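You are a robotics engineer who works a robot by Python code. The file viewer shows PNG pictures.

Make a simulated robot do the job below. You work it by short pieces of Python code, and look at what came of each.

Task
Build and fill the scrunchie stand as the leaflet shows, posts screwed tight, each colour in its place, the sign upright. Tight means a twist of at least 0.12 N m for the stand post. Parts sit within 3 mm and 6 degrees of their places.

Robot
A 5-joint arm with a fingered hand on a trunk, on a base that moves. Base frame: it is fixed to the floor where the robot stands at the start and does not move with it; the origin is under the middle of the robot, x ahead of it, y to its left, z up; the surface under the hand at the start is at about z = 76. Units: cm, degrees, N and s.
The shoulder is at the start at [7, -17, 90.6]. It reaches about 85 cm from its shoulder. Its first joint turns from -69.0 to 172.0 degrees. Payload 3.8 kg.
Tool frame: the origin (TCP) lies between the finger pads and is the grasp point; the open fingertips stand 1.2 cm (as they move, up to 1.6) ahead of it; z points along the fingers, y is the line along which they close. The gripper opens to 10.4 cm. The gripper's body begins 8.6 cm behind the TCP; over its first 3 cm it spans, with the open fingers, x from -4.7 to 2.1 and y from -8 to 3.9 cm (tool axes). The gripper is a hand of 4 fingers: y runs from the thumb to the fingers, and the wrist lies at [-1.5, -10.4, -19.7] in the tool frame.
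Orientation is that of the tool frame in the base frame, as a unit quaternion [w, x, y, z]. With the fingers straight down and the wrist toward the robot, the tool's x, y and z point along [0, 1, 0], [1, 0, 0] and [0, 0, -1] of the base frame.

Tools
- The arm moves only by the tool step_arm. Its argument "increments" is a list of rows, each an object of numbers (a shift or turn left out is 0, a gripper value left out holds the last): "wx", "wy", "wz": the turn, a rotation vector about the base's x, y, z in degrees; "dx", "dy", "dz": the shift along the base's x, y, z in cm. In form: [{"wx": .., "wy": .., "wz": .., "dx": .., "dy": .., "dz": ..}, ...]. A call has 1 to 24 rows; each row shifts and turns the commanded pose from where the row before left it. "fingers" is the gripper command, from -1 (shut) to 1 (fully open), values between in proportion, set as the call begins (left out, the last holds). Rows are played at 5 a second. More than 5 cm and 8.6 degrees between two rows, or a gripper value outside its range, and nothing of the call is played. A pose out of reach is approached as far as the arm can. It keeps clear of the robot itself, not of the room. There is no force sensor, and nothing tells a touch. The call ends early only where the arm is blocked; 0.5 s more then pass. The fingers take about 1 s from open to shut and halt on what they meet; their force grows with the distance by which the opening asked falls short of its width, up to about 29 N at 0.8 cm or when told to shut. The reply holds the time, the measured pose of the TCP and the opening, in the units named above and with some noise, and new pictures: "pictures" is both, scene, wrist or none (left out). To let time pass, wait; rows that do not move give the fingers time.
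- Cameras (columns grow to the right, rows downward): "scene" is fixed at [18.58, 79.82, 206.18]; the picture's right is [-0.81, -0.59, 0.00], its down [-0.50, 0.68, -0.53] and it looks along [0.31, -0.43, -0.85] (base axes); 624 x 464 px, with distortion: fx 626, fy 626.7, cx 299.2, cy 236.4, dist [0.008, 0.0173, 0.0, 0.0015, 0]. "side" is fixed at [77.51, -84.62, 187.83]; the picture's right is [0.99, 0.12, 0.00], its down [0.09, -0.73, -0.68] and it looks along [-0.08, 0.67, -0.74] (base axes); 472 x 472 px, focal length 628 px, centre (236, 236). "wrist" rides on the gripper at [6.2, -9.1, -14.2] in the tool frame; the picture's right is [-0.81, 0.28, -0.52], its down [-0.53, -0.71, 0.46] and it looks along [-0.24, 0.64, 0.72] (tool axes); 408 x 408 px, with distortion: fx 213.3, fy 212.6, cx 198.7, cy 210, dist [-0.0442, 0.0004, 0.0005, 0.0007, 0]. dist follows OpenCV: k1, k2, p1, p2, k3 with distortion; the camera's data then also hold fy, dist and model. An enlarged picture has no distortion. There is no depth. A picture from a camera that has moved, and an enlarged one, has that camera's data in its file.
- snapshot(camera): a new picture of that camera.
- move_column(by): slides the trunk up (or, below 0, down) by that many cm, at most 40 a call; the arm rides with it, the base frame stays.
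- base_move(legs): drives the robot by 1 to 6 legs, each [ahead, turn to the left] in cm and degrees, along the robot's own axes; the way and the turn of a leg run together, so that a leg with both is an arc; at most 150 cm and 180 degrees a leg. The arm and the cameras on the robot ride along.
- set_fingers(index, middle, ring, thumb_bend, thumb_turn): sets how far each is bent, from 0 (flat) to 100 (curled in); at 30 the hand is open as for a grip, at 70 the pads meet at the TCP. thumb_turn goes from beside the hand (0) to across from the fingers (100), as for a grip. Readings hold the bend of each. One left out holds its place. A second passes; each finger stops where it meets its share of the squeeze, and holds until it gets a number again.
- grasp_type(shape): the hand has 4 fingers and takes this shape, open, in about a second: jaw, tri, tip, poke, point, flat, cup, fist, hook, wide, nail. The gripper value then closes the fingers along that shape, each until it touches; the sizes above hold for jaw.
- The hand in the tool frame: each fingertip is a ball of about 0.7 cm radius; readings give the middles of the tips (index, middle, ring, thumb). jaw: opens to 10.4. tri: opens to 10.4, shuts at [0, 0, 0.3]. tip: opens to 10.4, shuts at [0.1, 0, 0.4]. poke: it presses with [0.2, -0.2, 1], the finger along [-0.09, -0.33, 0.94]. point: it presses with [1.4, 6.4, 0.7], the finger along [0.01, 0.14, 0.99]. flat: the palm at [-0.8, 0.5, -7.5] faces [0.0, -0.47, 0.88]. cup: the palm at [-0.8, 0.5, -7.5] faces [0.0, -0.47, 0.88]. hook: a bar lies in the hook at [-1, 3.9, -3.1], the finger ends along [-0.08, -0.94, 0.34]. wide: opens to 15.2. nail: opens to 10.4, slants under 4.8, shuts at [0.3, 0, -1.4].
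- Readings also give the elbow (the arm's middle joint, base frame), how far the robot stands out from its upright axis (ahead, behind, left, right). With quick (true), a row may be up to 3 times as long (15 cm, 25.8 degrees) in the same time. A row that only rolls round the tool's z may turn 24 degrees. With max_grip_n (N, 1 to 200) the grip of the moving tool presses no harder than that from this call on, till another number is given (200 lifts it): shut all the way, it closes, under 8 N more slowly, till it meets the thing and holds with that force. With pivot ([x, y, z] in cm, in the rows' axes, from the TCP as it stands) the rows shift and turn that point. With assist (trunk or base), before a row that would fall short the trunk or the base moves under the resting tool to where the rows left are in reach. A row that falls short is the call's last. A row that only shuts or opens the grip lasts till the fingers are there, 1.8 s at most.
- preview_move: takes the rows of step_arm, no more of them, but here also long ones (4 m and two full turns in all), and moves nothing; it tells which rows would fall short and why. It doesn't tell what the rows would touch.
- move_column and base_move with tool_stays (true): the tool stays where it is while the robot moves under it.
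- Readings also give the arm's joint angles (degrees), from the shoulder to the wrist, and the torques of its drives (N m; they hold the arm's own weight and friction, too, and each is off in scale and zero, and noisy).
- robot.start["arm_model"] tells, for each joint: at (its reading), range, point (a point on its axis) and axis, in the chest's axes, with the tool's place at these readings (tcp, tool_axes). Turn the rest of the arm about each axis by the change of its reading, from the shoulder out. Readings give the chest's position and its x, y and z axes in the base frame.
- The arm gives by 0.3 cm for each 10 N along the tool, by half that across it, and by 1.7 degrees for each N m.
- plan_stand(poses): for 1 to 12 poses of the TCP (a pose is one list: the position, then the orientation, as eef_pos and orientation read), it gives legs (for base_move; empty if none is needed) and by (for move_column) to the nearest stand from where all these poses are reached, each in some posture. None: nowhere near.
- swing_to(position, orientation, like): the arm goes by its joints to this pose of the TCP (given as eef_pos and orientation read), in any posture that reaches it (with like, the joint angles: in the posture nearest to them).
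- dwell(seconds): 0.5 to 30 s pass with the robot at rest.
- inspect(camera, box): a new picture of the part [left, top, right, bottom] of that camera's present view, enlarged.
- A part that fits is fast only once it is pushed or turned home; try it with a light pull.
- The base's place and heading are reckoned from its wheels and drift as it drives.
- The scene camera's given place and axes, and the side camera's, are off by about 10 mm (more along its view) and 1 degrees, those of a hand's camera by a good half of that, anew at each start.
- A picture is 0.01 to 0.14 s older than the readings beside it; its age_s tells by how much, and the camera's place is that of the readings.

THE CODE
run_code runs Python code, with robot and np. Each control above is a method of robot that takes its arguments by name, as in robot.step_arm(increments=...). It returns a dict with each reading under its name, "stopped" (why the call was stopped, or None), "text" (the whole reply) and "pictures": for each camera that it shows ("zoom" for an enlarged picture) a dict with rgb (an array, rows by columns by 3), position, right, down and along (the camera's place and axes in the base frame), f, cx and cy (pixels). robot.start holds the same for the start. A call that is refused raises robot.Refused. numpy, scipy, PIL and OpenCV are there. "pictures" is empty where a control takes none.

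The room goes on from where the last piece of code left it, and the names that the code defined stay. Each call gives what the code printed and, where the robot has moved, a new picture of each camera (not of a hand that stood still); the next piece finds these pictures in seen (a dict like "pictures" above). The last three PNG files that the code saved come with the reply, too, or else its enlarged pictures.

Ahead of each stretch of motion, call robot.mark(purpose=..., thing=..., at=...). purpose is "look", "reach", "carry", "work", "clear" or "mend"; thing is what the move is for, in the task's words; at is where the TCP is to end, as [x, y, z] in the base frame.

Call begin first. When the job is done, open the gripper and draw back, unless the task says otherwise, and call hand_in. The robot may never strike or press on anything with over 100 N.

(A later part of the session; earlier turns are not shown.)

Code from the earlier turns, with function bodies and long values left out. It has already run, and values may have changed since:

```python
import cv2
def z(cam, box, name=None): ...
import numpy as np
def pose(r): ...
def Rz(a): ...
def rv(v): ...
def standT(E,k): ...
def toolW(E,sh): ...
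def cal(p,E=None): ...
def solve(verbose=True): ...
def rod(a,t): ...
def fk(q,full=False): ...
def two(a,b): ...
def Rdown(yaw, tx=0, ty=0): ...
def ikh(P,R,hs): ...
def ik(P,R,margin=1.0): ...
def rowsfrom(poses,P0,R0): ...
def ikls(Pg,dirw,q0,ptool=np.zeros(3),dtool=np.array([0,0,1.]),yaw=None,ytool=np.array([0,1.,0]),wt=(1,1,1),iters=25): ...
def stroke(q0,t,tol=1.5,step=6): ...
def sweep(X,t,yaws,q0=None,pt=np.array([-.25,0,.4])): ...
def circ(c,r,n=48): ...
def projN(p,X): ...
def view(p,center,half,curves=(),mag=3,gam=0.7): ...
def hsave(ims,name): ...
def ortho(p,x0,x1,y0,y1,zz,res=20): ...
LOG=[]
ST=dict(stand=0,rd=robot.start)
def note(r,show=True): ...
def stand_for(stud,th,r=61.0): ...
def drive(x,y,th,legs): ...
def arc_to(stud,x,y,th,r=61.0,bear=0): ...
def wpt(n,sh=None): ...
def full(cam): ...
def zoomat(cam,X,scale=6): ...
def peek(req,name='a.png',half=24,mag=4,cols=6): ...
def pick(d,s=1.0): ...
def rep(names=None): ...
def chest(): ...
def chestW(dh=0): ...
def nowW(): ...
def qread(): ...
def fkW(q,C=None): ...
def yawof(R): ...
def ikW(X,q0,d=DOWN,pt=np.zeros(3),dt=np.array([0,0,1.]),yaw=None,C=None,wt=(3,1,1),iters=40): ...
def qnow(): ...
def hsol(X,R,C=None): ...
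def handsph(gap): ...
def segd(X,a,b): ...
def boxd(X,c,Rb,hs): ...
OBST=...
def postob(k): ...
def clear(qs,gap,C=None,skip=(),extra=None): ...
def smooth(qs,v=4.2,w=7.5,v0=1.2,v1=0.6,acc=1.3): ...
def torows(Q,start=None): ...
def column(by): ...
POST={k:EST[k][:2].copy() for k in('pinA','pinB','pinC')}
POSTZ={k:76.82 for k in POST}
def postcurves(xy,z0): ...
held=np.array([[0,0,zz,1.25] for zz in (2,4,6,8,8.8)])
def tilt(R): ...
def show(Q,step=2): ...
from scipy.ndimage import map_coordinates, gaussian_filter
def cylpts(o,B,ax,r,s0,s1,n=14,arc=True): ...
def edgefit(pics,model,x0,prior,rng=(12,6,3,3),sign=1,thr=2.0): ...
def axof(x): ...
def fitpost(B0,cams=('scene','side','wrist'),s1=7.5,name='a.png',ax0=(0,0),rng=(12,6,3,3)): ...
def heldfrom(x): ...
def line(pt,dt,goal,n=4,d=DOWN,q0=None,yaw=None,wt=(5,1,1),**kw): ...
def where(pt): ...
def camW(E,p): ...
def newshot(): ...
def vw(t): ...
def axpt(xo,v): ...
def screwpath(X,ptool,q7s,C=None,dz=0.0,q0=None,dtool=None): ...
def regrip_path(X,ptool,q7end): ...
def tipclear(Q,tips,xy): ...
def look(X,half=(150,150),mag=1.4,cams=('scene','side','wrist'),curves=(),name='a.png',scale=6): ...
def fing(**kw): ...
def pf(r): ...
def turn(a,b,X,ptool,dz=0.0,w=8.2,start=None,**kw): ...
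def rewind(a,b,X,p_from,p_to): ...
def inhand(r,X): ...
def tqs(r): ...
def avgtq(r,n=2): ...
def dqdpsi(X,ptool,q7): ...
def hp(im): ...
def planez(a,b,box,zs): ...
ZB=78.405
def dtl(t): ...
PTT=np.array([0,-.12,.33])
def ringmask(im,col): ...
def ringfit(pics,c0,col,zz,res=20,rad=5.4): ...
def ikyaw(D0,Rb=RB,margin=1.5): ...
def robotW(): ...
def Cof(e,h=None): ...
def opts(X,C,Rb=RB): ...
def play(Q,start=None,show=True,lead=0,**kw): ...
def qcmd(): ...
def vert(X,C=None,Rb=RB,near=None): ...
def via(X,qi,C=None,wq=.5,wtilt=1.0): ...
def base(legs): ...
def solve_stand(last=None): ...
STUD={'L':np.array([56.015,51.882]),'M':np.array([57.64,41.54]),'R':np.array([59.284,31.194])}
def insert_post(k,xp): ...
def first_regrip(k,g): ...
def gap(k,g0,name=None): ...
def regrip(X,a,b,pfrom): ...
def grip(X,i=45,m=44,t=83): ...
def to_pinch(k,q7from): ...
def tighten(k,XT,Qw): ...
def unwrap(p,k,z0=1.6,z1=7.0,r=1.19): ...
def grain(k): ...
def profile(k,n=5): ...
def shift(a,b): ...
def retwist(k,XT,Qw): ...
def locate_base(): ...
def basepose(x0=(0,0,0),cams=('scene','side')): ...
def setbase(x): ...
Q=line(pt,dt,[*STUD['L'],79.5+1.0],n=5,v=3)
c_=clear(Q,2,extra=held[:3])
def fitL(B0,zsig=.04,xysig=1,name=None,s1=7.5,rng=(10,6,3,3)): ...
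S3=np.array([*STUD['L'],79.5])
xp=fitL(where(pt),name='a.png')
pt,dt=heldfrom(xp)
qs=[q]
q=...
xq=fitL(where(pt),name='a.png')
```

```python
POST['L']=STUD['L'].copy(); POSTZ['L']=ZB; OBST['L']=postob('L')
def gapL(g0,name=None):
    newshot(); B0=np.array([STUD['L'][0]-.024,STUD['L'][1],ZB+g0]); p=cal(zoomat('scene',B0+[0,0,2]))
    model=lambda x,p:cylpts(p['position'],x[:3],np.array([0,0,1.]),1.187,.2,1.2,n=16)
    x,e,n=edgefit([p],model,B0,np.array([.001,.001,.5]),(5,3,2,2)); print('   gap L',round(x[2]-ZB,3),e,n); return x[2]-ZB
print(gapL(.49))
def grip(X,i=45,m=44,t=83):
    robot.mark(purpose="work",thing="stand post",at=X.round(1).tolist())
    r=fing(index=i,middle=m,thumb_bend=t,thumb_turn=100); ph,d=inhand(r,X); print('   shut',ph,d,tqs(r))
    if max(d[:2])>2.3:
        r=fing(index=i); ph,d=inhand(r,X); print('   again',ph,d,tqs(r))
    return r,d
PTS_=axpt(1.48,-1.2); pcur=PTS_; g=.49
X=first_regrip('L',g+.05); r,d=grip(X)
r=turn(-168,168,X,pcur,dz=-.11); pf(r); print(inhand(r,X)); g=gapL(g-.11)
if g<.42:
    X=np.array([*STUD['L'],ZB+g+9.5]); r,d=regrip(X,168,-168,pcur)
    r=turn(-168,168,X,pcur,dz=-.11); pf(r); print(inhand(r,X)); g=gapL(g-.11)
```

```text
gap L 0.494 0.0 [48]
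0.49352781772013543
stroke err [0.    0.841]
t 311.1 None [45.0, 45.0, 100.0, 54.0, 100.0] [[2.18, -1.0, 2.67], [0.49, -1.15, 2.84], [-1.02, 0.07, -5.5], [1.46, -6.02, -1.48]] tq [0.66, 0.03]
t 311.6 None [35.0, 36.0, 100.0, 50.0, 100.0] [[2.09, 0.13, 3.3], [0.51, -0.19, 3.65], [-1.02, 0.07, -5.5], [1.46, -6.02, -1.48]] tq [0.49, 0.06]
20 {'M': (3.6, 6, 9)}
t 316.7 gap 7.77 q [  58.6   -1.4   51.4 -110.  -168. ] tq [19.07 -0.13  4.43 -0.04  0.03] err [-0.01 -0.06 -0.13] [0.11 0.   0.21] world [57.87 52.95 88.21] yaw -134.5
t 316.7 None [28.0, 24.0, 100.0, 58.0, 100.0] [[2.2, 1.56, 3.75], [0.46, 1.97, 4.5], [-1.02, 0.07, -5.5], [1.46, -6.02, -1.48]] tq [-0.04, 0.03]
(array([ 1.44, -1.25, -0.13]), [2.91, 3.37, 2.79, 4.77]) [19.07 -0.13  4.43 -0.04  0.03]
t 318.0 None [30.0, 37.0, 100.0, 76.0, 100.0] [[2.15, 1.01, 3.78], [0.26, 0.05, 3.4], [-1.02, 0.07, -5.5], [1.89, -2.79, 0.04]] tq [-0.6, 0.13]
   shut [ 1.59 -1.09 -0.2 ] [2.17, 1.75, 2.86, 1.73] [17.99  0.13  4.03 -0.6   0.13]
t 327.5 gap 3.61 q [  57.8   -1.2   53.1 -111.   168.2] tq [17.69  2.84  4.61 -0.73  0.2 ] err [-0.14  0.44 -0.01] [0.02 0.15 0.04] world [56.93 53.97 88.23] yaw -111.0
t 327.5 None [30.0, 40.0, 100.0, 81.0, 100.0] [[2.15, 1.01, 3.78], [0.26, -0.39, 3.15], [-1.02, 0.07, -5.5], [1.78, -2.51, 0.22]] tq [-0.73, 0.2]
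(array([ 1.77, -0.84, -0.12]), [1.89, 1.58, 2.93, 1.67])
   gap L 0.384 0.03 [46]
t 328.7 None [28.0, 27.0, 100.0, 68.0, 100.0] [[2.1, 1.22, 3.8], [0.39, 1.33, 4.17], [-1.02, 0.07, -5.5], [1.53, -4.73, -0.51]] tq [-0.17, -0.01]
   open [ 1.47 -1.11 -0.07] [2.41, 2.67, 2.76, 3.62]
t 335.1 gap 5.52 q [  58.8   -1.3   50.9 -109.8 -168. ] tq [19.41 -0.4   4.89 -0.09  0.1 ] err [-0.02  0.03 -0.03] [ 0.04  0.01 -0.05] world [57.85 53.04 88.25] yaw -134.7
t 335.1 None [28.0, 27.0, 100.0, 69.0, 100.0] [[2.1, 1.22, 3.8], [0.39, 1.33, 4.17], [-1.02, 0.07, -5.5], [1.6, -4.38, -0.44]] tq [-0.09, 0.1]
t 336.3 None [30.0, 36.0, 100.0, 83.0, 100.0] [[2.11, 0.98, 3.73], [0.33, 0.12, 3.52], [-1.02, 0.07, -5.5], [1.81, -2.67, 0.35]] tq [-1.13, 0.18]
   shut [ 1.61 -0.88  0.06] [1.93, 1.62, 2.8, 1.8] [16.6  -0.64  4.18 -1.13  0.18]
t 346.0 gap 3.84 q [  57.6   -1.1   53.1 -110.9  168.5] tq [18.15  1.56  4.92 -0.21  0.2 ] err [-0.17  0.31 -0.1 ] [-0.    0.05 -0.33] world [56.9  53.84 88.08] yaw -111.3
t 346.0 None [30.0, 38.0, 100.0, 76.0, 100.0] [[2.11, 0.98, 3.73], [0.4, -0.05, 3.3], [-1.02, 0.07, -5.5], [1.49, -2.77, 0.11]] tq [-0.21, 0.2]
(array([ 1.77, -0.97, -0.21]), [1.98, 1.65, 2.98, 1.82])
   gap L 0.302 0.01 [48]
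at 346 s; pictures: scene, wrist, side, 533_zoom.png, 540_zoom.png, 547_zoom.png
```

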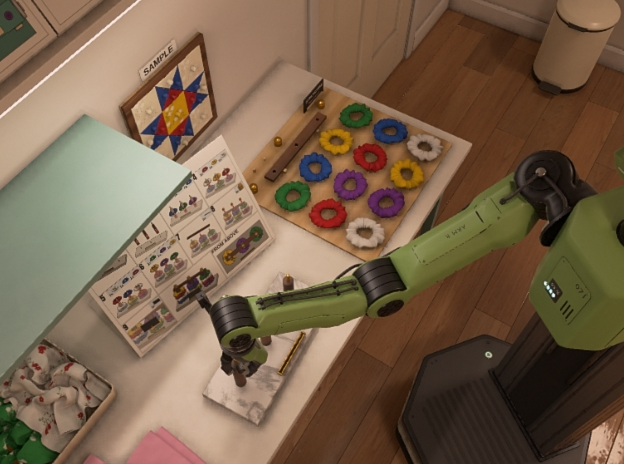

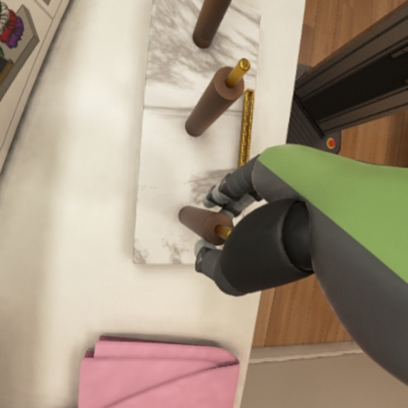

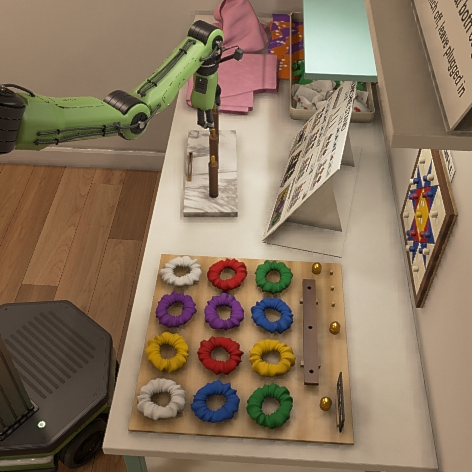

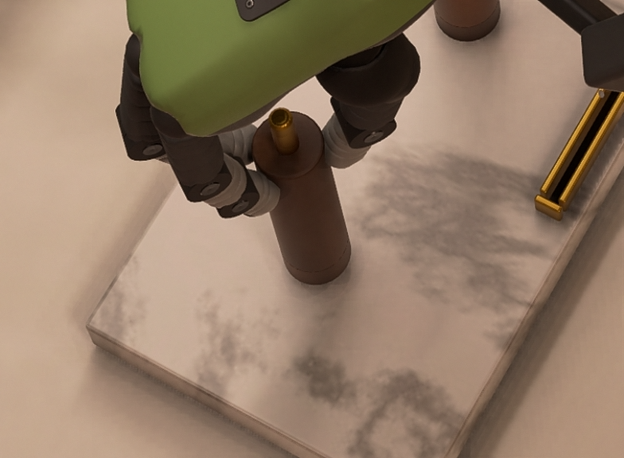

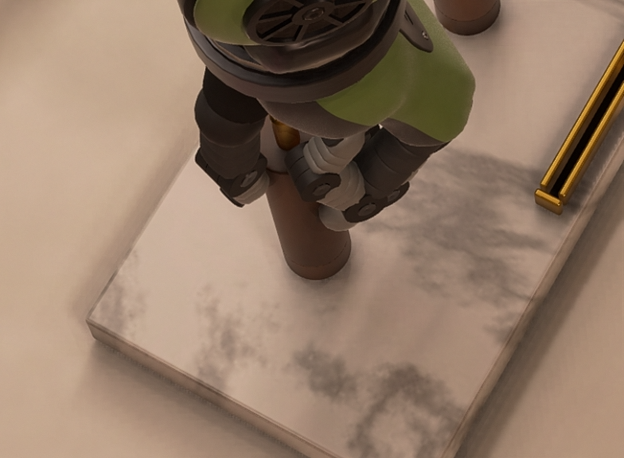

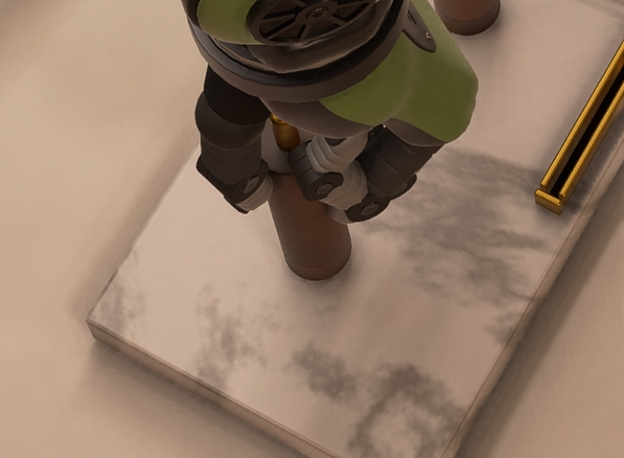

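```python
def grip(X):
    robot.mark(purpose="work",thing="stand post",at=X.round(1).tolist())
    r=fing(index=37,middle=38); 
    r=fing(thumb_bend=83,thumb_turn=100); ph,d=inhand(r,X); print('   shut',ph,d,tqs(r))
    return r,d
for k in range(2):
    X=np.array([*STUD['L'],ZB+g+9.5]); r,d=regrip(X,168,-168,pcur)
    r=turn(-168,168,X,pcur,dz=-.11); pf(r); print(inhand(r,X)); g=gapL(g-.11)
hsave([np.zeros((8,8,3),np.uint8)],'a.png')
```

```text
t 347.1 None [28.0, 27.0, 100.0, 69.0, 100.0] [[2.11, 1.21, 3.82], [0.39, 1.37, 4.2], [-1.02, 0.07, -5.5], [1.41, -4.37, -0.4]] tq [-0.09, -0.04]
   open [ 1.47 -1.09 -0.26] [2.39, 2.69, 2.75, 3.28]
t 353.5 gap 5.52 q [  59.    -1.4   50.4 -109.4 -167.9] tq [18.67 -0.25  5.15 -0.03  0.03] err [-0.04  0.13 -0.12] [ 0.04  0.01 -0.04] world [57.83 53.14 88.08] yaw -134.7
t 353.5 None [28.0, 27.0, 100.0, 69.0, 100.0] [[2.11, 1.21, 3.82], [0.39, 1.37, 4.2], [-1.02, 0.07, -5.5], [1.41, -4.37, -0.4]] tq [-0.03, 0.03]
t 354.8 None [31.0, 36.0, 100.0, 69.0, 100.0] [[2.15, 1.07, 3.7], [0.45, 0.31, 3.32], [-1.02, 0.07, -5.5], [1.41, -4.37, -0.4]] tq [-0.11, 0.01]
t 356.0 None [35.0, 37.0, 100.0, 81.0, 100.0] [[2.05, 0.58, 3.46], [0.43, 0.13, 3.39], [-1.02, 0.07, -5.5], [1.9, -2.74, 0.3]] tq [-0.65, 0.09]
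   shut [ 1.66 -0.96 -0.11] [1.59, 1.64, 2.87, 1.8] [17.39 -1.67  4.61 -0.65  0.09]
t 365.3 gap 3.06 q [  57.8   -1.    52.6 -111.   168.4] tq [18.26  0.52  4.53  0.13  0.12] err [-0.08  0.19 -0.  ] [-0.43  0.28 -0.4 ] world [56.99 53.72 88.1 ] yaw -111.4
t 365.3 None [35.0, 37.0, 100.0, 80.0, 100.0] [[2.03, 0.41, 3.52], [0.43, 0.26, 3.31], [-1.02, 0.07, -5.5], [1.59, -2.92, 0.26]] tq [0.13, 0.12]
(array([ 1.64, -1.05, -0.09]), [1.51, 1.78, 2.89, 1.87])
   gap L 0.186 0.01 [48]
t 366.6 None [29.0, 27.0, 100.0, 68.0, 100.0] [[2.15, 1.17, 3.82], [0.4, 1.45, 4.03], [-1.02, 0.07, -5.5], [1.41, -4.99, -0.57]] tq [-0.18, -0.02]
   open [ 1.53 -1.04 -0.14] [2.3, 2.73, 2.78, 3.95]
t 372.9 gap 5.68 q [  58.8   -1.4   50.4 -109.2 -167.8] tq [19.02  0.28  5.01  0.    0.04] err [-0.09  0.19 -0.19] [ 0.07  0.09 -0.23] world [57.78 53.2  87.9 ] yaw -135.0
t 372.9 None [27.0, 27.0, 100.0, 69.0, 100.0] [[2.03, 1.41, 3.89], [0.4, 1.45, 4.03], [-1.02, 0.07, -5.5], [1.46, -4.32, -0.4]] tq [0.0, 0.04]
t 374.1 None [29.0, 37.0, 100.0, 69.0, 100.0] [[2.16, 1.21, 3.74], [0.39, 0.21, 3.34], [-1.02, 0.07, -5.5], [1.5, -4.31, -0.28]] tq [-0.05, 0.08]
t 375.3 None [28.0, 37.0, 100.0, 83.0, 100.0] [[2.15, 1.31, 3.92], [0.43, 0.09, 3.25], [-1.02, 0.07, -5.5], [1.87, -2.64, 0.26]] tq [-1.27, 0.13]
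   shut [ 1.67 -0.97 -0.01] [2.33, 1.63, 2.88, 1.68] [15.74 -0.8   3.85 -1.27  0.13]
t 384.8 gap 3.84 q [  57.7   -1.1   52.6 -110.5  169. ] tq [16.94 -1.11  3.72 -0.81  0.05] err [ 0.17  0.24 -0.12] [-0.14  0.27 -0.87] world [57.24 53.77 87.87] yaw -111.9
t 384.8 None [28.0, 37.0, 100.0, 80.0, 100.0] [[2.15, 1.31, 3.92], [0.39, 0.31, 3.29], [-1.02, 0.07, -5.5], [1.89, -2.59, 0.27]] tq [-0.81, 0.05]
(array([ 1.45, -0.91, -0.21]), [2.33, 1.62, 2.66, 1.74])
   gap L 0.136 0.01 [48]
at 385 s; pictures: scene, wrist, side, a.png
```

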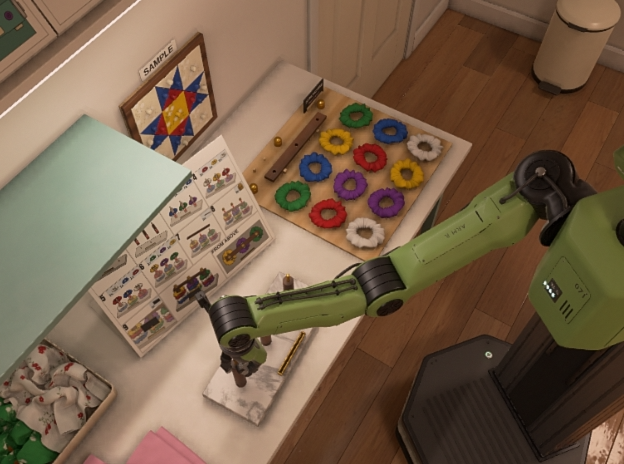

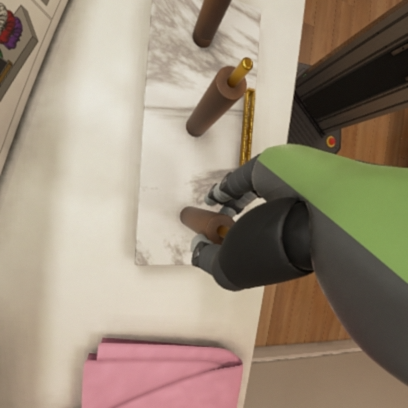

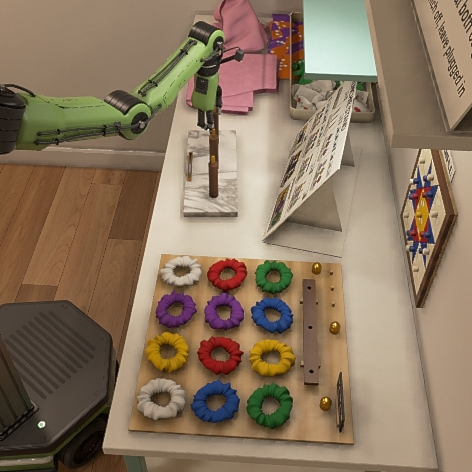

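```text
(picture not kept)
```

```python
def grip(X):
    robot.mark(purpose="work",thing="stand post",at=X.round(1).tolist())
    r=fing(index=38); 
    r=fing(middle=41,thumb_bend=83,thumb_turn=100); ph,d=inhand(r,X); print('   shut',ph,d,tqs(r))
    return r,d
X=np.array([*STUD['L'],ZB+g+9.6]); r,d=regrip(X,168,-168,pcur)
if max(d[0],d[1])<2.0:
    r=turn(-168,168,X,pcur,dz=-.11); pf(r); print(inhand(r,X)); g=gapL(max(0,g-.11))
hsave([np.zeros((8,8,3),np.uint8)],'a.png')
```

```text
t 385.9 None [29.0, 27.0, 100.0, 68.0, 100.0] [[2.04, 1.04, 3.73], [0.42, 1.42, 4.09], [-1.02, 0.07, -5.5], [1.51, -4.51, -0.37]] tq [-0.12, 0.02]
   open [ 1.58 -0.92 -0.32] [2.01, 2.61, 2.78, 3.59]
   open [ 1.58 -0.91 -0.32] [2.37, 2.6, 2.78, 3.45]
t 392.6 gap 5.61 q [  59.1   -1.5   49.9 -109.1 -167.5] tq [19.21 -0.1   5.06 -0.12 -0.06] err [ 0.02  0.18 -0.17] [-0.03  0.13 -0.23] world [57.89 53.19 87.97] yaw -135.0
t 392.6 None [28.0, 27.0, 100.0, 69.0, 100.0] [[2.05, 1.23, 3.84], [0.42, 1.42, 4.09], [-1.02, 0.07, -5.5], [1.52, -4.36, -0.42]] tq [-0.12, -0.06]
t 393.9 None [29.0, 27.0, 100.0, 69.0, 100.0] [[2.05, 1.23, 3.84], [0.42, 1.42, 4.09], [-1.02, 0.07, -5.5], [1.52, -4.36, -0.42]] tq [-0.17, 0.07]
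t 395.2 None [28.0, 39.0, 100.0, 83.0, 100.0] [[2.05, 1.23, 3.84], [0.25, 0.0, 3.13], [-1.02, 0.07, -5.5], [1.84, -2.73, 0.26]] tq [-0.91, 0.14]
   shut [ 1.7  -0.97 -0.07] [2.23, 1.74, 2.91, 1.77] [17.63 -0.68  4.05 -0.91  0.14]
at 395 s; pictures: scene, wrist, side, a.png
```

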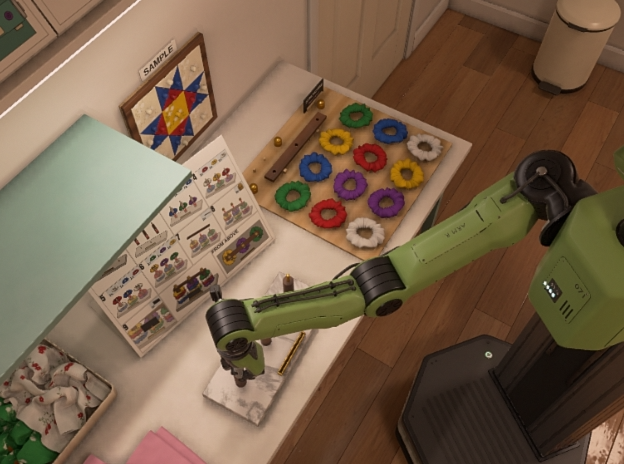

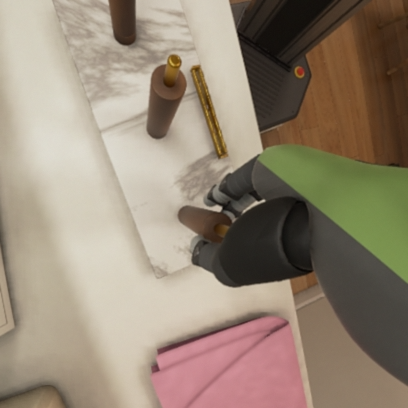

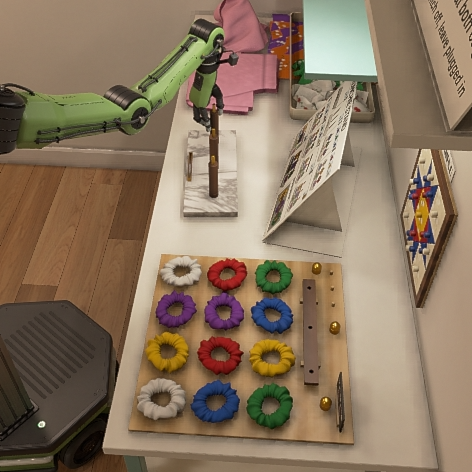

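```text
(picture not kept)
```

```python
r=note(robot.step_arm(increments=[{}],max_grip_n=18),False); pf(r)
r=fing(index=48); ph,d=inhand(r,X); print(ph,d,tqs(r))
```

```text
t 395.9 None [28.0, 40.0, 100.0, 79.0, 100.0] [[2.05, 1.23, 3.84], [0.34, -0.02, 2.96], [-1.02, 0.07, -5.5], [1.83, -2.78, 0.07]] tq [-0.7, 0.06]
t 396.8 None [31.0, 40.0, 100.0, 81.0, 100.0] [[2.28, 1.0, 3.66], [0.42, -0.07, 3.09], [-1.02, 0.07, -5.5], [1.92, -2.43, 0.39]] tq [-1.86, 0.23]
[ 1.91 -0.83 -0.07] [1.87, 1.67, 3.07, 1.6] [14.88 -0.36  3.43 -1.86  0.23]
at 397 s; pictures: scene, wrist, side
```

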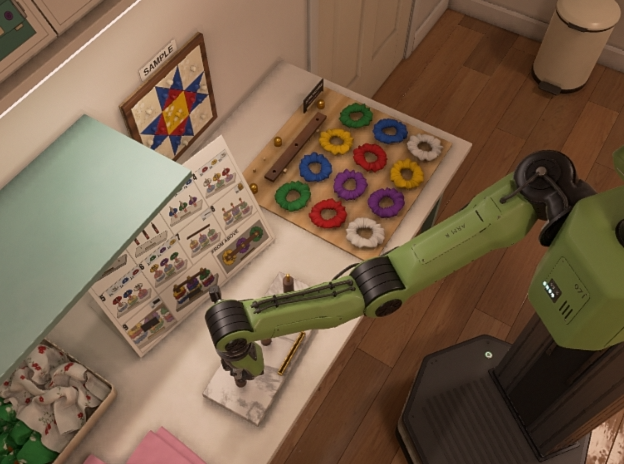

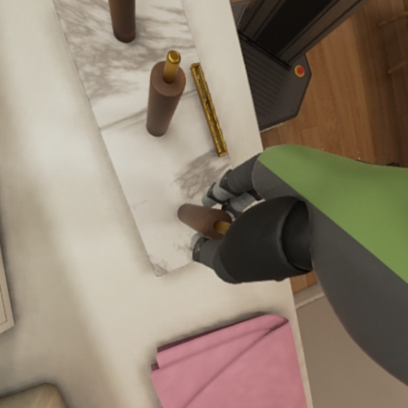

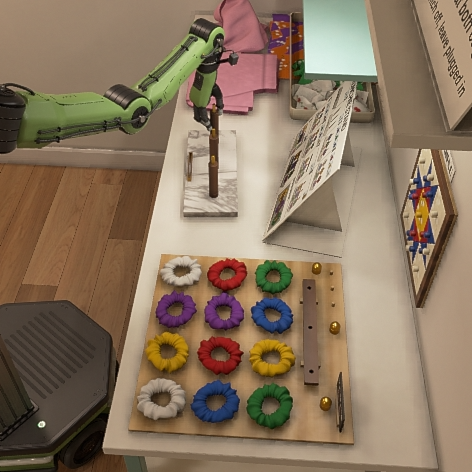

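```python
pcur=axpt(1.5,-.9)
r=turn(-168,0,X,pcur,dz=-.055); pf(r); print(inhand(r,X)); g=gapL(g-.055)
if abs(tqs(r)[1])<8:
    r=turn(0,168,X-[0,0,.055],pcur,dz=-.055); pf(r); print(inhand(r,X)); g=gapL(max(0,g-.055))
hsave([np.zeros((8,8,3),np.uint8)],'a.png')
```

```text
t 402.0 gap 3.73 q [  64.3    1.7   38.9 -103.1    0.8] tq [19.17 -2.45  4.9  -0.01  0.14] err [ 0.4  -0.01 -0.07] [ 0.09 -0.11 -1.08] world [55.15 49.2  88.02] yaw 53.8
t 402.0 None [29.0, 43.0, 100.0, 80.0, 94.0] [[2.3, 1.09, 3.75], [0.42, -0.3, 2.94], [-1.02, 0.07, -5.5], [3.19, -2.43, 0.08]] tq [-0.01, 0.14]
(array([ 1.88, -1.13, -0.12]), [2.26, 1.68, 3.14, 1.85])
   gap L -0.138 1.24 [46]
t 406.7 gap 3.04 q [  58.5   -0.7   51.1 -110.8  168.3] tq [19.49 -5.78  5.58  2.39 -0.06] err [ 0.15 -0.48 -0.02] [-0.88  0.53 -0.64] world [57.32 53.33 88.02] yaw -111.6
t 406.7 None [29.0, 38.0, 100.0, 85.0, 97.0] [[2.3, 1.09, 3.75], [0.69, 0.17, 3.19], [-1.02, 0.07, -5.5], [2.75, -1.53, 0.23]] tq [2.39, -0.06]
(array([ 1.21, -1.29, -0.08]), [2.62, 1.55, 2.61, 1.56])
   gap L -0.177 1.22 [48]
at 407 s; pictures: scene, wrist, side, a.png
```

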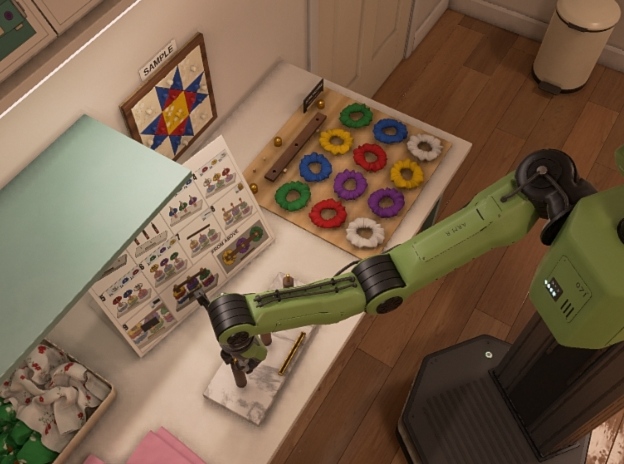

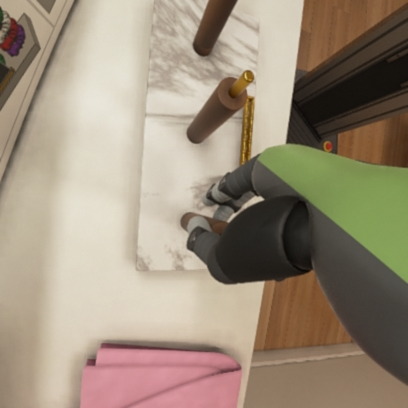

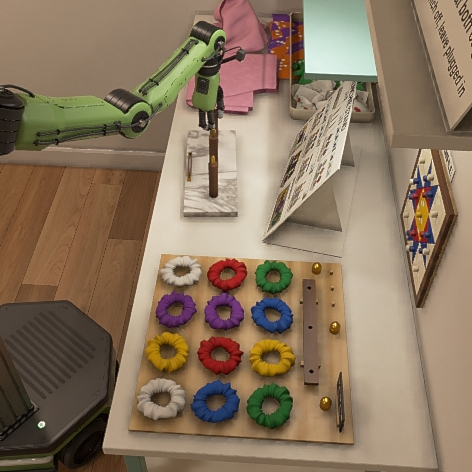

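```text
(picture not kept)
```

```python
robot.mark(purpose="reach",thing="stand post",at=X.round(1).tolist())
r=fing(index=26,middle=26,thumb_bend=66,thumb_turn=100); print(inhand(r,X),tqs(r))
newshot(); bp=basepose(ST['bp']); setbase(bp); print(STUD)
g=gapL(.04)
def pintop(k,name=None):
    # height of the post from the rim of its top face and the pin's tip in the side camera
    p=cal(zoomat('side',[*STUD[k],ZB+11.5])); c=np.array([STUD[k][0]-.02,STUD[k][1],ZB])
    return view(p,c+[0,0,11.5],(45,60),[circ(c+[0,0,10.42],1.187),circ(c+[0,0,12.7],.385)],4)
hsave([pintop(k) for k in 'LMR'],'a.png')
```

```text
t 408.0 None [26.0, 26.0, 100.0, 67.0, 100.0] [[2.17, 1.7, 3.89], [0.48, 1.58, 4.22], [-1.02, 0.07, -5.5], [1.7, -4.83, -0.63]] tq [-0.04, 0.03]
(array([ 1.62, -0.86, -0.27]), [2.62, 2.69, 2.8, 3.97]) [18.78 -0.86  4.4  -0.04  0.03]
base pose [-0.046 -0.52  -0.757] rms 0.84 [18076, 38627]
{'L': array([56.105, 51.383]), 'M': array([57.594, 41.02 ]), 'R': array([59.101, 30.654])}
   gap L 0.158 0.01 [48]
at 408 s; pictures: scene, wrist, side, a.png
```

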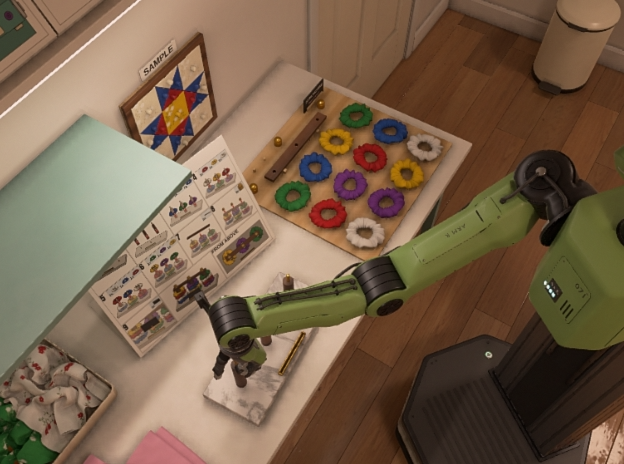

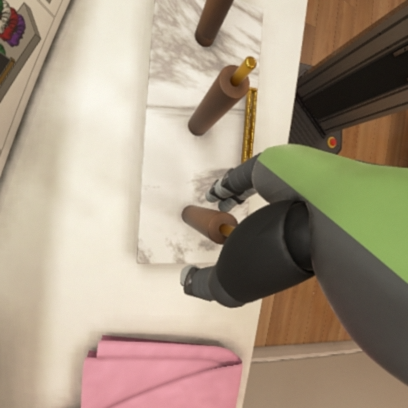

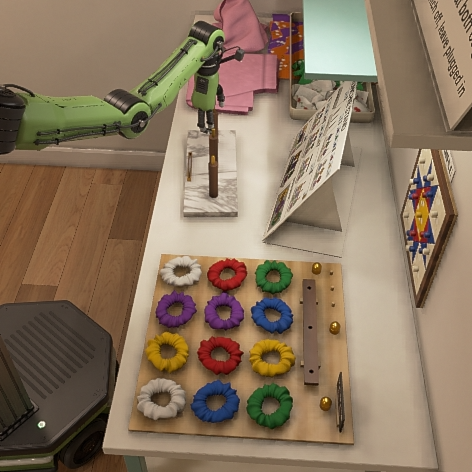

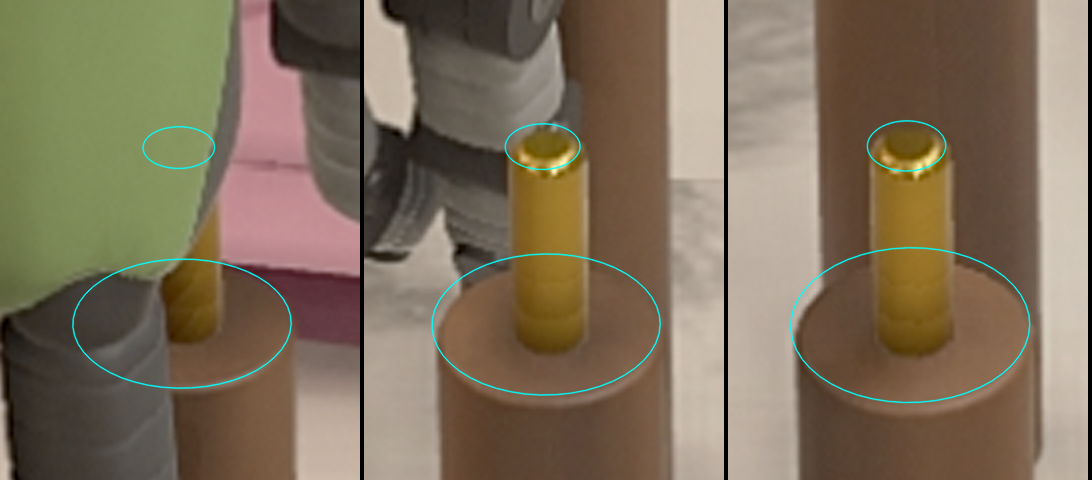

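```python
Pw,Rw=nowW()
a=z('wrist',[190,140,290,240]); b=cal(zoomat('side',Pw+Rw@[0,5,-3],8)); c=cal(zoomat('scene',Pw+Rw@[0,5,-3],8))
g2=lambda im:np.clip(255*(im/255.)**.6,0,255).astype(np.uint8)
hsave([g2(a['rgb']),g2(b['rgb']),g2(c['rgb'][:,100:520])],'a.png')
for l in LOG:
    if l.get('shape')=='fingers' and l['t']>345: print(l['t'],l['bend'],l['fingertips'][0],l['finger_gap'])
```

```text
346.0 [30.0, 38.0, 100.0, 76.0, 100.0] [0.61, 5.84, 0.27] 3.84
347.1 [28.0, 27.0, 100.0, 69.0, 100.0] [0.61, 6.08, 0.2] 5.56
350.5 [28.0, 27.0, 100.0, 69.0, 100.0] [0.61, 6.08, 0.2] 5.52
353.5 [28.0, 27.0, 100.0, 69.0, 100.0] [0.61, 6.08, 0.2] 5.52
354.8 [31.0, 36.0, 100.0, 69.0, 100.0] [0.65, 5.9, 0.19] 5.26
356.0 [35.0, 37.0, 100.0, 81.0, 100.0] [0.55, 5.36, 0.29] 3.09
360.8 [36.0, 38.0, 100.0, 80.0, 100.0] [0.6, 5.22, 0.39] 3.1
365.3 [35.0, 37.0, 100.0, 80.0, 100.0] [0.53, 5.26, 0.44] 3.06
366.6 [29.0, 27.0, 100.0, 68.0, 100.0] [0.65, 6.05, 0.23] 6.12
369.9 [27.0, 27.0, 100.0, 69.0, 100.0] [0.53, 6.28, 0.14] 5.68
372.9 [27.0, 27.0, 100.0, 69.0, 100.0] [0.53, 6.28, 0.14] 5.68
374.1 [29.0, 37.0, 100.0, 69.0, 100.0] [0.66, 6.03, 0.14] 5.38
375.3 [28.0, 37.0, 100.0, 83.0, 100.0] [0.65, 6.22, 0.22] 3.78
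380.1 [28.0, 38.0, 100.0, 82.0, 97.0] [0.65, 6.22, 0.22] 3.73
384.8 [28.0, 37.0, 100.0, 80.0, 100.0] [0.65, 6.22, 0.22] 3.84
385.9 [29.0, 27.0, 100.0, 68.0, 100.0] [0.54, 5.89, 0.23] 5.51
386.4 [27.0, 27.0, 100.0, 69.0, 100.0] [0.58, 6.27, 0.12] 5.69
389.6 [28.0, 27.0, 100.0, 69.0, 100.0] [0.55, 6.11, 0.21] 5.57
392.6 [28.0, 27.0, 100.0, 69.0, 100.0] [0.55, 6.11, 0.21] 5.61
393.9 [29.0, 27.0, 100.0, 69.0, 100.0] [0.55, 6.11, 0.21] 5.53
395.2 [28.0, 39.0, 100.0, 83.0, 100.0] [0.55, 6.11, 0.21] 3.75
395.9 [28.0, 40.0, 100.0, 79.0, 100.0] [0.55, 6.11, 0.21] 3.89
396.8 [31.0, 40.0, 100.0, 81.0, 100.0] [0.78, 5.82, 0.2] 3.38
402.0 [29.0, 43.0, 100.0, 80.0, 94.0] [0.8, 5.94, 0.22] 3.73
406.7 [29.0, 38.0, 100.0, 85.0, 97.0] [0.8, 5.94, 0.22] 3.04
408.0 [26.0, 26.0, 100.0, 67.0, 100.0] [0.67, 6.51, -0.04] 6.42
at 408 s; pictures: a.png
```

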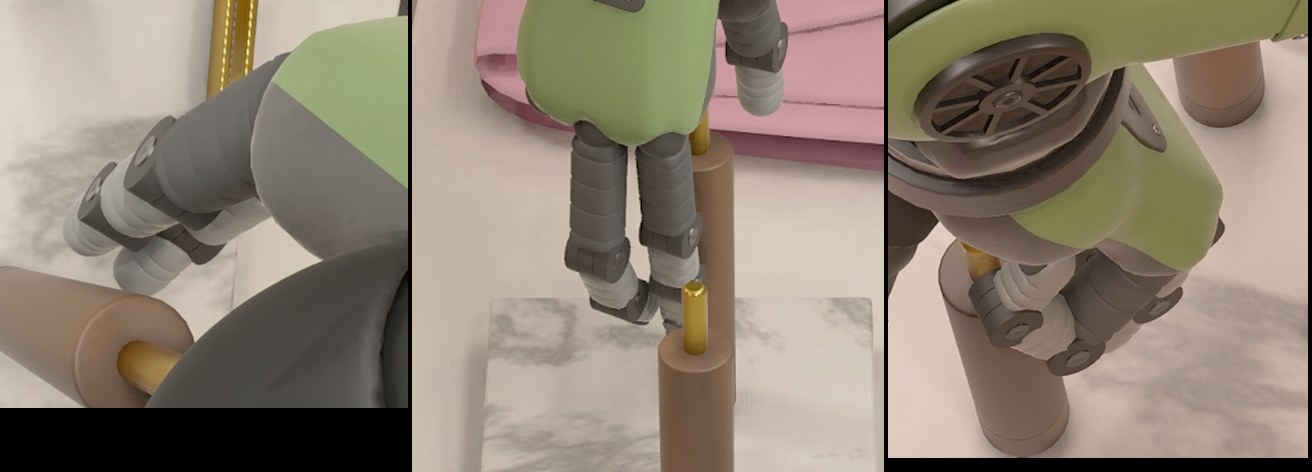

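```python
def side_gap(k='L',ref='R'):
    # rim of the pin's foot / top face, compared between posts, in the side camera
    out={}
    for kk in(k,ref):
        c=np.array([STUD[kk][0]+.02,STUD[kk][1],ZB+10.3]); p=cal(zoomat('side',c))
        def model(x,p):
            v=p['position']-c; a0=np.arctan2(v[1],v[0]); a=a0+np.radians(np.linspace(-50,50,15)); P=np.c_[c[0]+x[1]+.39*np.cos(a),c[1]+.39*np.sin(a),0*a+x[0]]
            return P,np.c_[np.cos(a),np.sin(a),0*a]
        x,e,n=edgefit([p],model,[c[2]+(.1 if kk==k else 0),0],np.array([.5,.05]),(4,3,2,2),sign=0,thr=1); out[kk]=x[0]; 
    print('   top of',k,'above',ref,round(out[k]-out[ref],3)); return out[k]-out[ref]
print(side_gap('M'),side_gap('L'))
X=np.array([STUD['L'][0]-.02,STUD['L'][1],ZB+.13+9.45]); PTS_=axpt(1.55,-1.0)
r=fing(index=22,middle=22,ring=12,thumb_bend=66,thumb_turn=100)
ST['cmd']=pose(r); Pw,Rw=nowW(); ph=vw(Rw.T@(X-Pw))
_play=play
def rewind(a,b,X,p_from,p_to,**kw):
    n=max(3,int(abs(b-a)/15)+1); q7=np.linspace(a,b,n); out=[]; q=qread()
    for i,qq in enumerate(q7):
        w=min(1,i/3); Qw,E=screwpath(X,p_from+(p_to-p_from)*w,[qq],q0=q); q=Qw[0]; out.append(q)
        assert E[0,0]<.08 and E[0,1]<2.5,(qq,E)
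    return play(smooth(out,v=4,w=17,v0=1.5,v1=1.0),start=ST['cmd'],quick=True,**kw)
r=rewind(168,-168,X,axpt(ph[0],ph[1]),PTS_,max_grip_n=13); pf(r); pcur=PTS_; print(inhand(r,X))
newshot(); side_gap('L')
hsave([pintop(k) for k in 'LMR'],'a.png')
```

```text
top of M above R 0.001
   top of L above R 0.11
0.0013091410489352029 0.11046600319022559
t 409.3 None [22.0, 22.0, 89.0, 67.0, 100.0] [[2.27, 2.16, 4.03], [0.47, 2.22, 4.45], [-1.18, -1.08, -3.99], [1.45, -4.76, -0.52]] tq [-0.12, -0.03]
t 415.8 gap 6.86 q [  58.9   -1.5   50.2 -109.3 -168. ] tq [19.17 -0.33  5.58 -0.14  0.11] err [-0.11 -0.07 -0.13] [-0.13  0.01 -0.13] world [57.7  53.16 87.85] yaw -134.7
t 415.8 None [22.0, 22.0, 26.0, 67.0, 100.0] [[2.27, 2.16, 4.03], [0.47, 2.22, 4.45], [-1.43, 2.22, 3.46], [1.58, -4.72, -0.52]] tq [-0.14, 0.11]
(array([ 1.58, -1.12, -0.12]), [3.35, 3.52, 4.5, 3.6])
   top of L above R 0.103
at 416 s; pictures: scene, wrist, side, a.png
```

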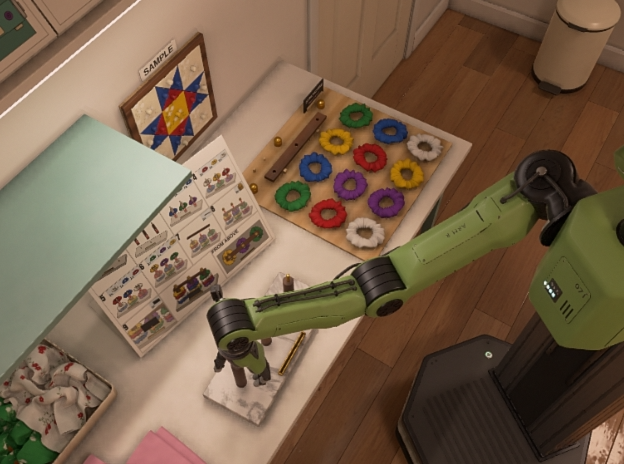

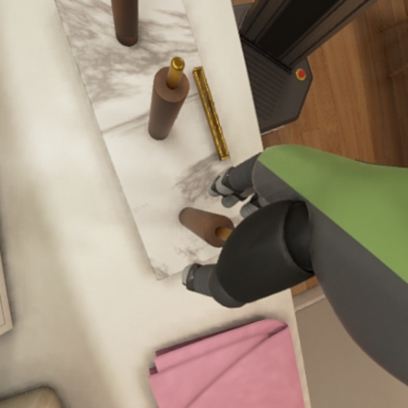

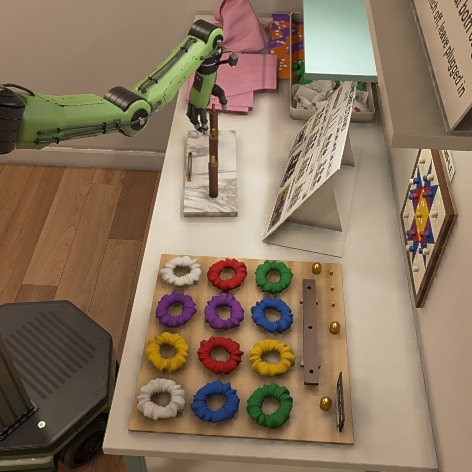

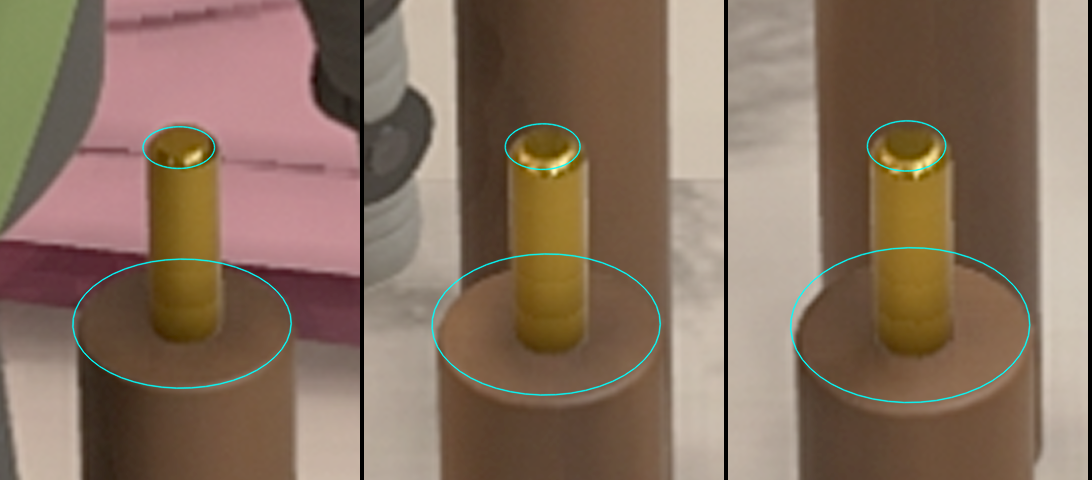

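```python
robot.mark(purpose="work",thing="stand post",at=X.round(1).tolist())
r=fing(index=48,middle=46,thumb_bend=83,thumb_turn=100); ph,d=inhand(r,X); print(ph,d,tqs(r))
if max(d[0],d[1])<2.0:
    r=turn(-168,168,X,pcur,dz=-.1); pf(r); print(inhand(r,X)); newshot(); side_gap('L')
hsave([np.zeros((8,8,3),np.uint8)],'a.png')
```

```text
t 417.1 None [31.0, 36.0, 18.0, 81.0, 100.0] [[2.17, 0.82, 3.69], [0.33, 0.1, 3.51], [-1.48, 3.12, 4.01], [2.12, -2.42, 0.24]] tq [-1.27, 0.17]
[ 1.72 -0.8   0.  ] [1.68, 1.66, 5.06, 1.67] [17.03 -1.6   3.71 -1.27  0.17]
t 426.5 gap 3.28 q [  57.8   -1.3   52.5 -110.5  168.2] tq [17.43  2.16  4.43 -1.03  0.2 ] err [-0.03  0.3  -0.01] [-0.28  0.14 -0.21] world [56.89 54.07 87.88] yaw -111.0
t 426.5 None [32.0, 38.0, 12.0, 83.0, 100.0] [[2.3, 0.81, 3.68], [0.17, -0.2, 3.29], [-1.64, 3.81, 4.27], [2.12, -2.45, 0.3]] tq [-1.03, 0.2]
(array([ 1.7 , -0.73, -0.1 ]), [1.65, 1.62, 5.64, 1.77])
   top of L above R -0.005
at 426 s; pictures: scene, wrist, side, a.png
```

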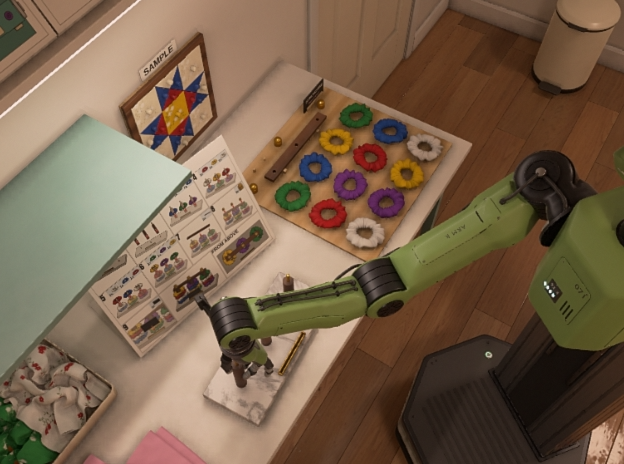

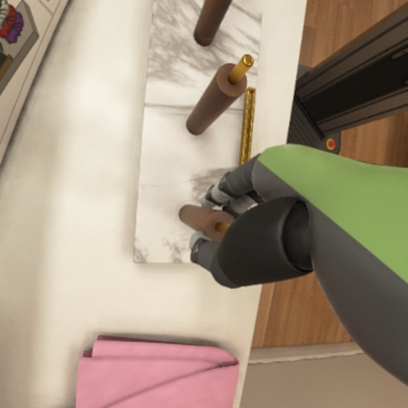

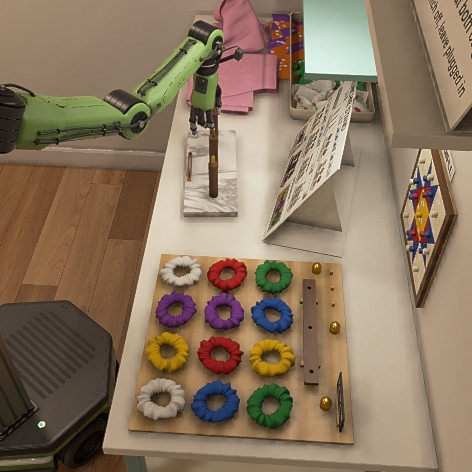

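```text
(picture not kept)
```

```python
XT,Qw=to_pinch('L',168)
Pw,Rw=nowW(); print(Rw.T@(XT-Pw))
def unwrap(p,k,z0=None,z1=None,r=1.19):
    z0,z1=((3.6,7.6) if (k=='L' and p['cam']=='side') else (1.6,5.6))
    o=p['position']; a0=np.arctan2(o[1]-STUD[k][1],o[0]-STUD[k][0]); a=np.radians(np.arange(-70,70.1,.5))+np.radians(round(np.degrees(a0))); zz=np.arange(z1,z0,-.03)
    A,ZZ=np.meshgrid(a,zz); Xs=np.c_[(STUD[k][0]-.018+r*np.cos(A)).ravel(),(STUD[k][1]+r*np.sin(A)).ravel(),(ZB+ZZ).ravel()]
    uv=projN(p,Xs).astype(np.float32).reshape(*A.shape,2); im=cv2.remap(p['rgb'],uv[...,0],uv[...,1],cv2.INTER_LINEAR).astype(float)
    g=np.log(im.mean(2)+3); g=gaussian_filter(g,(4,1.2))-gaussian_filter(g,(4,14)); return g,np.degrees(a)
newshot(); p0_=profile('L',4)
robot.mark(purpose="work",thing="stand post",at=XT.round(1).tolist())
st=pose(ST['rd']); free=tqs(ST['rd'])
r=note(robot.step_arm(increments=[{}],fingers=-1,max_grip_n=26),False); Pw,Rw=nowW(); print(r['fingertips'],Rw.T@(XT-Pw),tqs(r),free)
r=play(smooth(Qw[:4],v=3,w=5.5,v0=2,v1=2),start=st); Pw,Rw=nowW(); print(r['fingertips'],Rw.T@(XT-Pw))
p1_=profile('L',4); shift(p0_,p1_)
hsave([np.repeat(np.clip(128+np.vstack([p0_[c],p1_[c]])*12000,0,255).astype(np.uint8)[...,None],3,2) for c in p0_],'a.png')
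```

```text
t 427.4 None [29.0, 33.0, 37.0, 65.0, 100.0] [[2.35, 1.18, 3.83], [0.32, 0.56, 3.77], [-1.48, 0.62, 2.86], [1.93, -4.44, -0.66]] tq [-0.12, 0.02]
[ 1.49 -1.07 -0.06] [2.41, 2.01, 3.42, 3.4]
[ 1.51 -1.04 -0.06] [2.23, 2.17, 2.51, 7.18]
19 {'marble': (5.0, 0, 0), 'M': (2.9, 3, 6)}
t 432.2 gap 10.06 q [ 51.9  -0.3  64.3 -96.2 -26. ] tq [18.27 -0.47  4.79  0.28  0.12] err [-0.09  0.03 -0.13] [-0.03  0.06  0.13] world [56.   51.63 87.6 ] yaw 78.8
[[0.84, 5.84, 0.28], [-0.84, 5.88, 0.36], [-2.49, -0.69, -5.46], [0.0, -5.89, 0.25]] [-0.12  -0.163  0.23 ]
[-0.12  -0.163  0.23 ]
[[0.8, 1.2, 0.39], [-0.91, 1.5, 0.43], [-2.46, -0.67, -5.95], [0.04, -1.86, 0.22]] [-0.104 -0.29   0.247] [17.22 -1.02  5.43 -0.06  0.03] [18.27 -0.47  4.79  0.28  0.12]
t 437.6 gap 1.32 q [ 49.6   1.2  68.4 -95.8  -0.3] tq [19.1   3.8   5.58  0.36  0.09] err [-0.22  0.14  0.18] [ 0.23 -0.03  0.55] world [55.99 51.68 87.92] yaw 56.0
[[0.89, 0.87, 0.37], [-0.8, 1.63, 0.36], [-2.53, -0.42, -6.68], [-0.31, -1.84, 0.27]] [-0.258 -0.055  0.499]
scene clockwise deg, corr: [(np.float64(20.5), 0.27), (np.float64(0.0), 0.19), (np.float64(5.0), 0.16)]
side clockwise deg, corr: [(np.float64(0.0), 0.99), (np.float64(40.5), 0.45), (np.float64(50.0), 0.4)]
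at 438 s; pictures: scene, wrist, side, a.png
```

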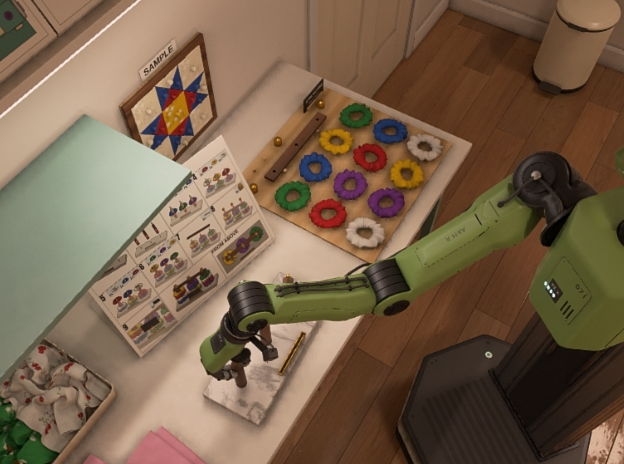

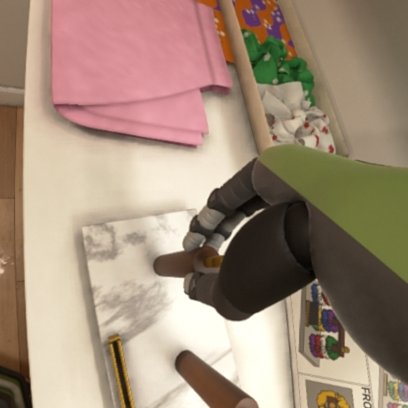

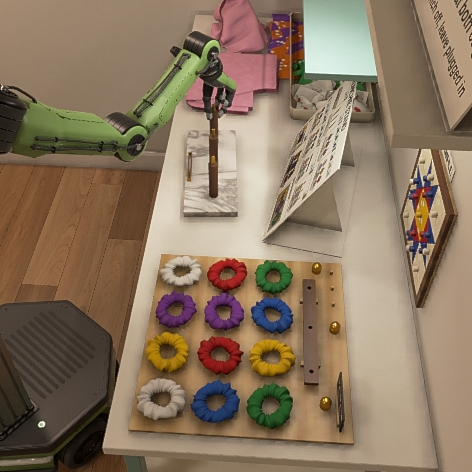

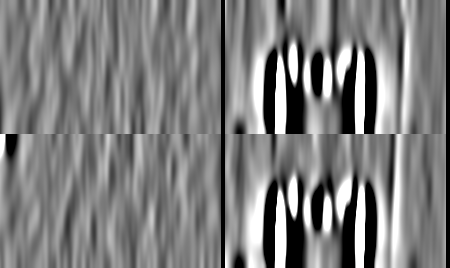

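```python
def unwrap2(p,B,z0,z1,a0,half=65):
    a=np.radians(np.arange(-half,half+.1,.5)+a0); zz=np.arange(z1,z0,-.03); A,ZZ=np.meshgrid(a,zz)
    Xs=np.c_[(B[0]+1.19*np.cos(A)).ravel(),(B[1]+1.19*np.sin(A)).ravel(),(B[2]+ZZ).ravel()]
    uv=projN(p,Xs).astype(np.float32).reshape(*A.shape,2); im=cv2.remap(p['rgb'],uv[...,0],uv[...,1],cv2.INTER_LINEAR).astype(float)
    return np.log(im.mean(2)+3)
def grain2(k,n=5):
    newshot(); x=fitL([STUD[k][0]-.02,STUD[k][1],ZB],zsig=.003,s1=5); out={}
    for c,(z0,z1) in dict(scene=(1.6,5.6),side=(6.2,7.9)).items():
        gs=[]
        for i in range(n):
            p=cal(zoomat(c,[*STUD[k],ZB+4.5],6)); o=p['position']; gs.append(unwrap2(p,x[:3],z0,z1,round(np.degrees(np.arctan2(o[1]-51,o[0]-56))),55))
        g=np.mean(gs,0); g=gaussian_filter(g,(10,1.2)); out[c]=g-gaussian_filter(g,(0,7))
    return out
ga=grain2('L')
Qw2,E=screwpath(XT,PTT+[.3,0,0],np.linspace(0,26,4),q0=Qw[3],dtool=dtl(15))
r=play(smooth([Qw[3]]+list(Qw2[1:]),v=3,w=5.5,v0=2,v1=2),start=ST['cmd']); Pw,Rw=nowW(); print(r['fingertips'],Rw.T@(XT-Pw))
gb=grain2('L'); shift(ga,gb)
hsave([np.repeat(np.clip(128+np.vstack([ga[c],gb[c]])*9000,0,255).astype(np.uint8)[...,None],3,2) for c in ga],'a.png')
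```

```text
post bottom [56.097 51.368 78.405] lean [ 0.36 -0.16] 0.06 [39, 27]
t 439.3 gap 0.87 q [ 49.3   3.   69.5 -97.8  25.9] tq [12.66  6.64  3.75 -2.54 -0.48] err [0.21 0.62 0.38] [ 0.52 -0.56  0.12] world [56.66 51.82 88.07] yaw 32.4
[[0.45, 0.61, 0.31], [-1.04, 0.82, 0.22], [-2.53, -0.42, -6.68], [1.24, 0.15, -0.33]] [-0.173 -0.496  0.779]
post bottom [56.166 50.864 78.405] lean [ 0.28 -0.29] 0.02 [42, 28]
scene clockwise deg, corr: [(np.float64(0.0), 0.7), (np.float64(15.0), 0.2), (np.float64(20.5), 0.09)]
side clockwise deg, corr: [(np.float64(0.0), 0.55), (np.float64(14.0), 0.5), (np.float64(43.0), 0.25)]
at 439 s; pictures: scene, wrist, side, a.png
```

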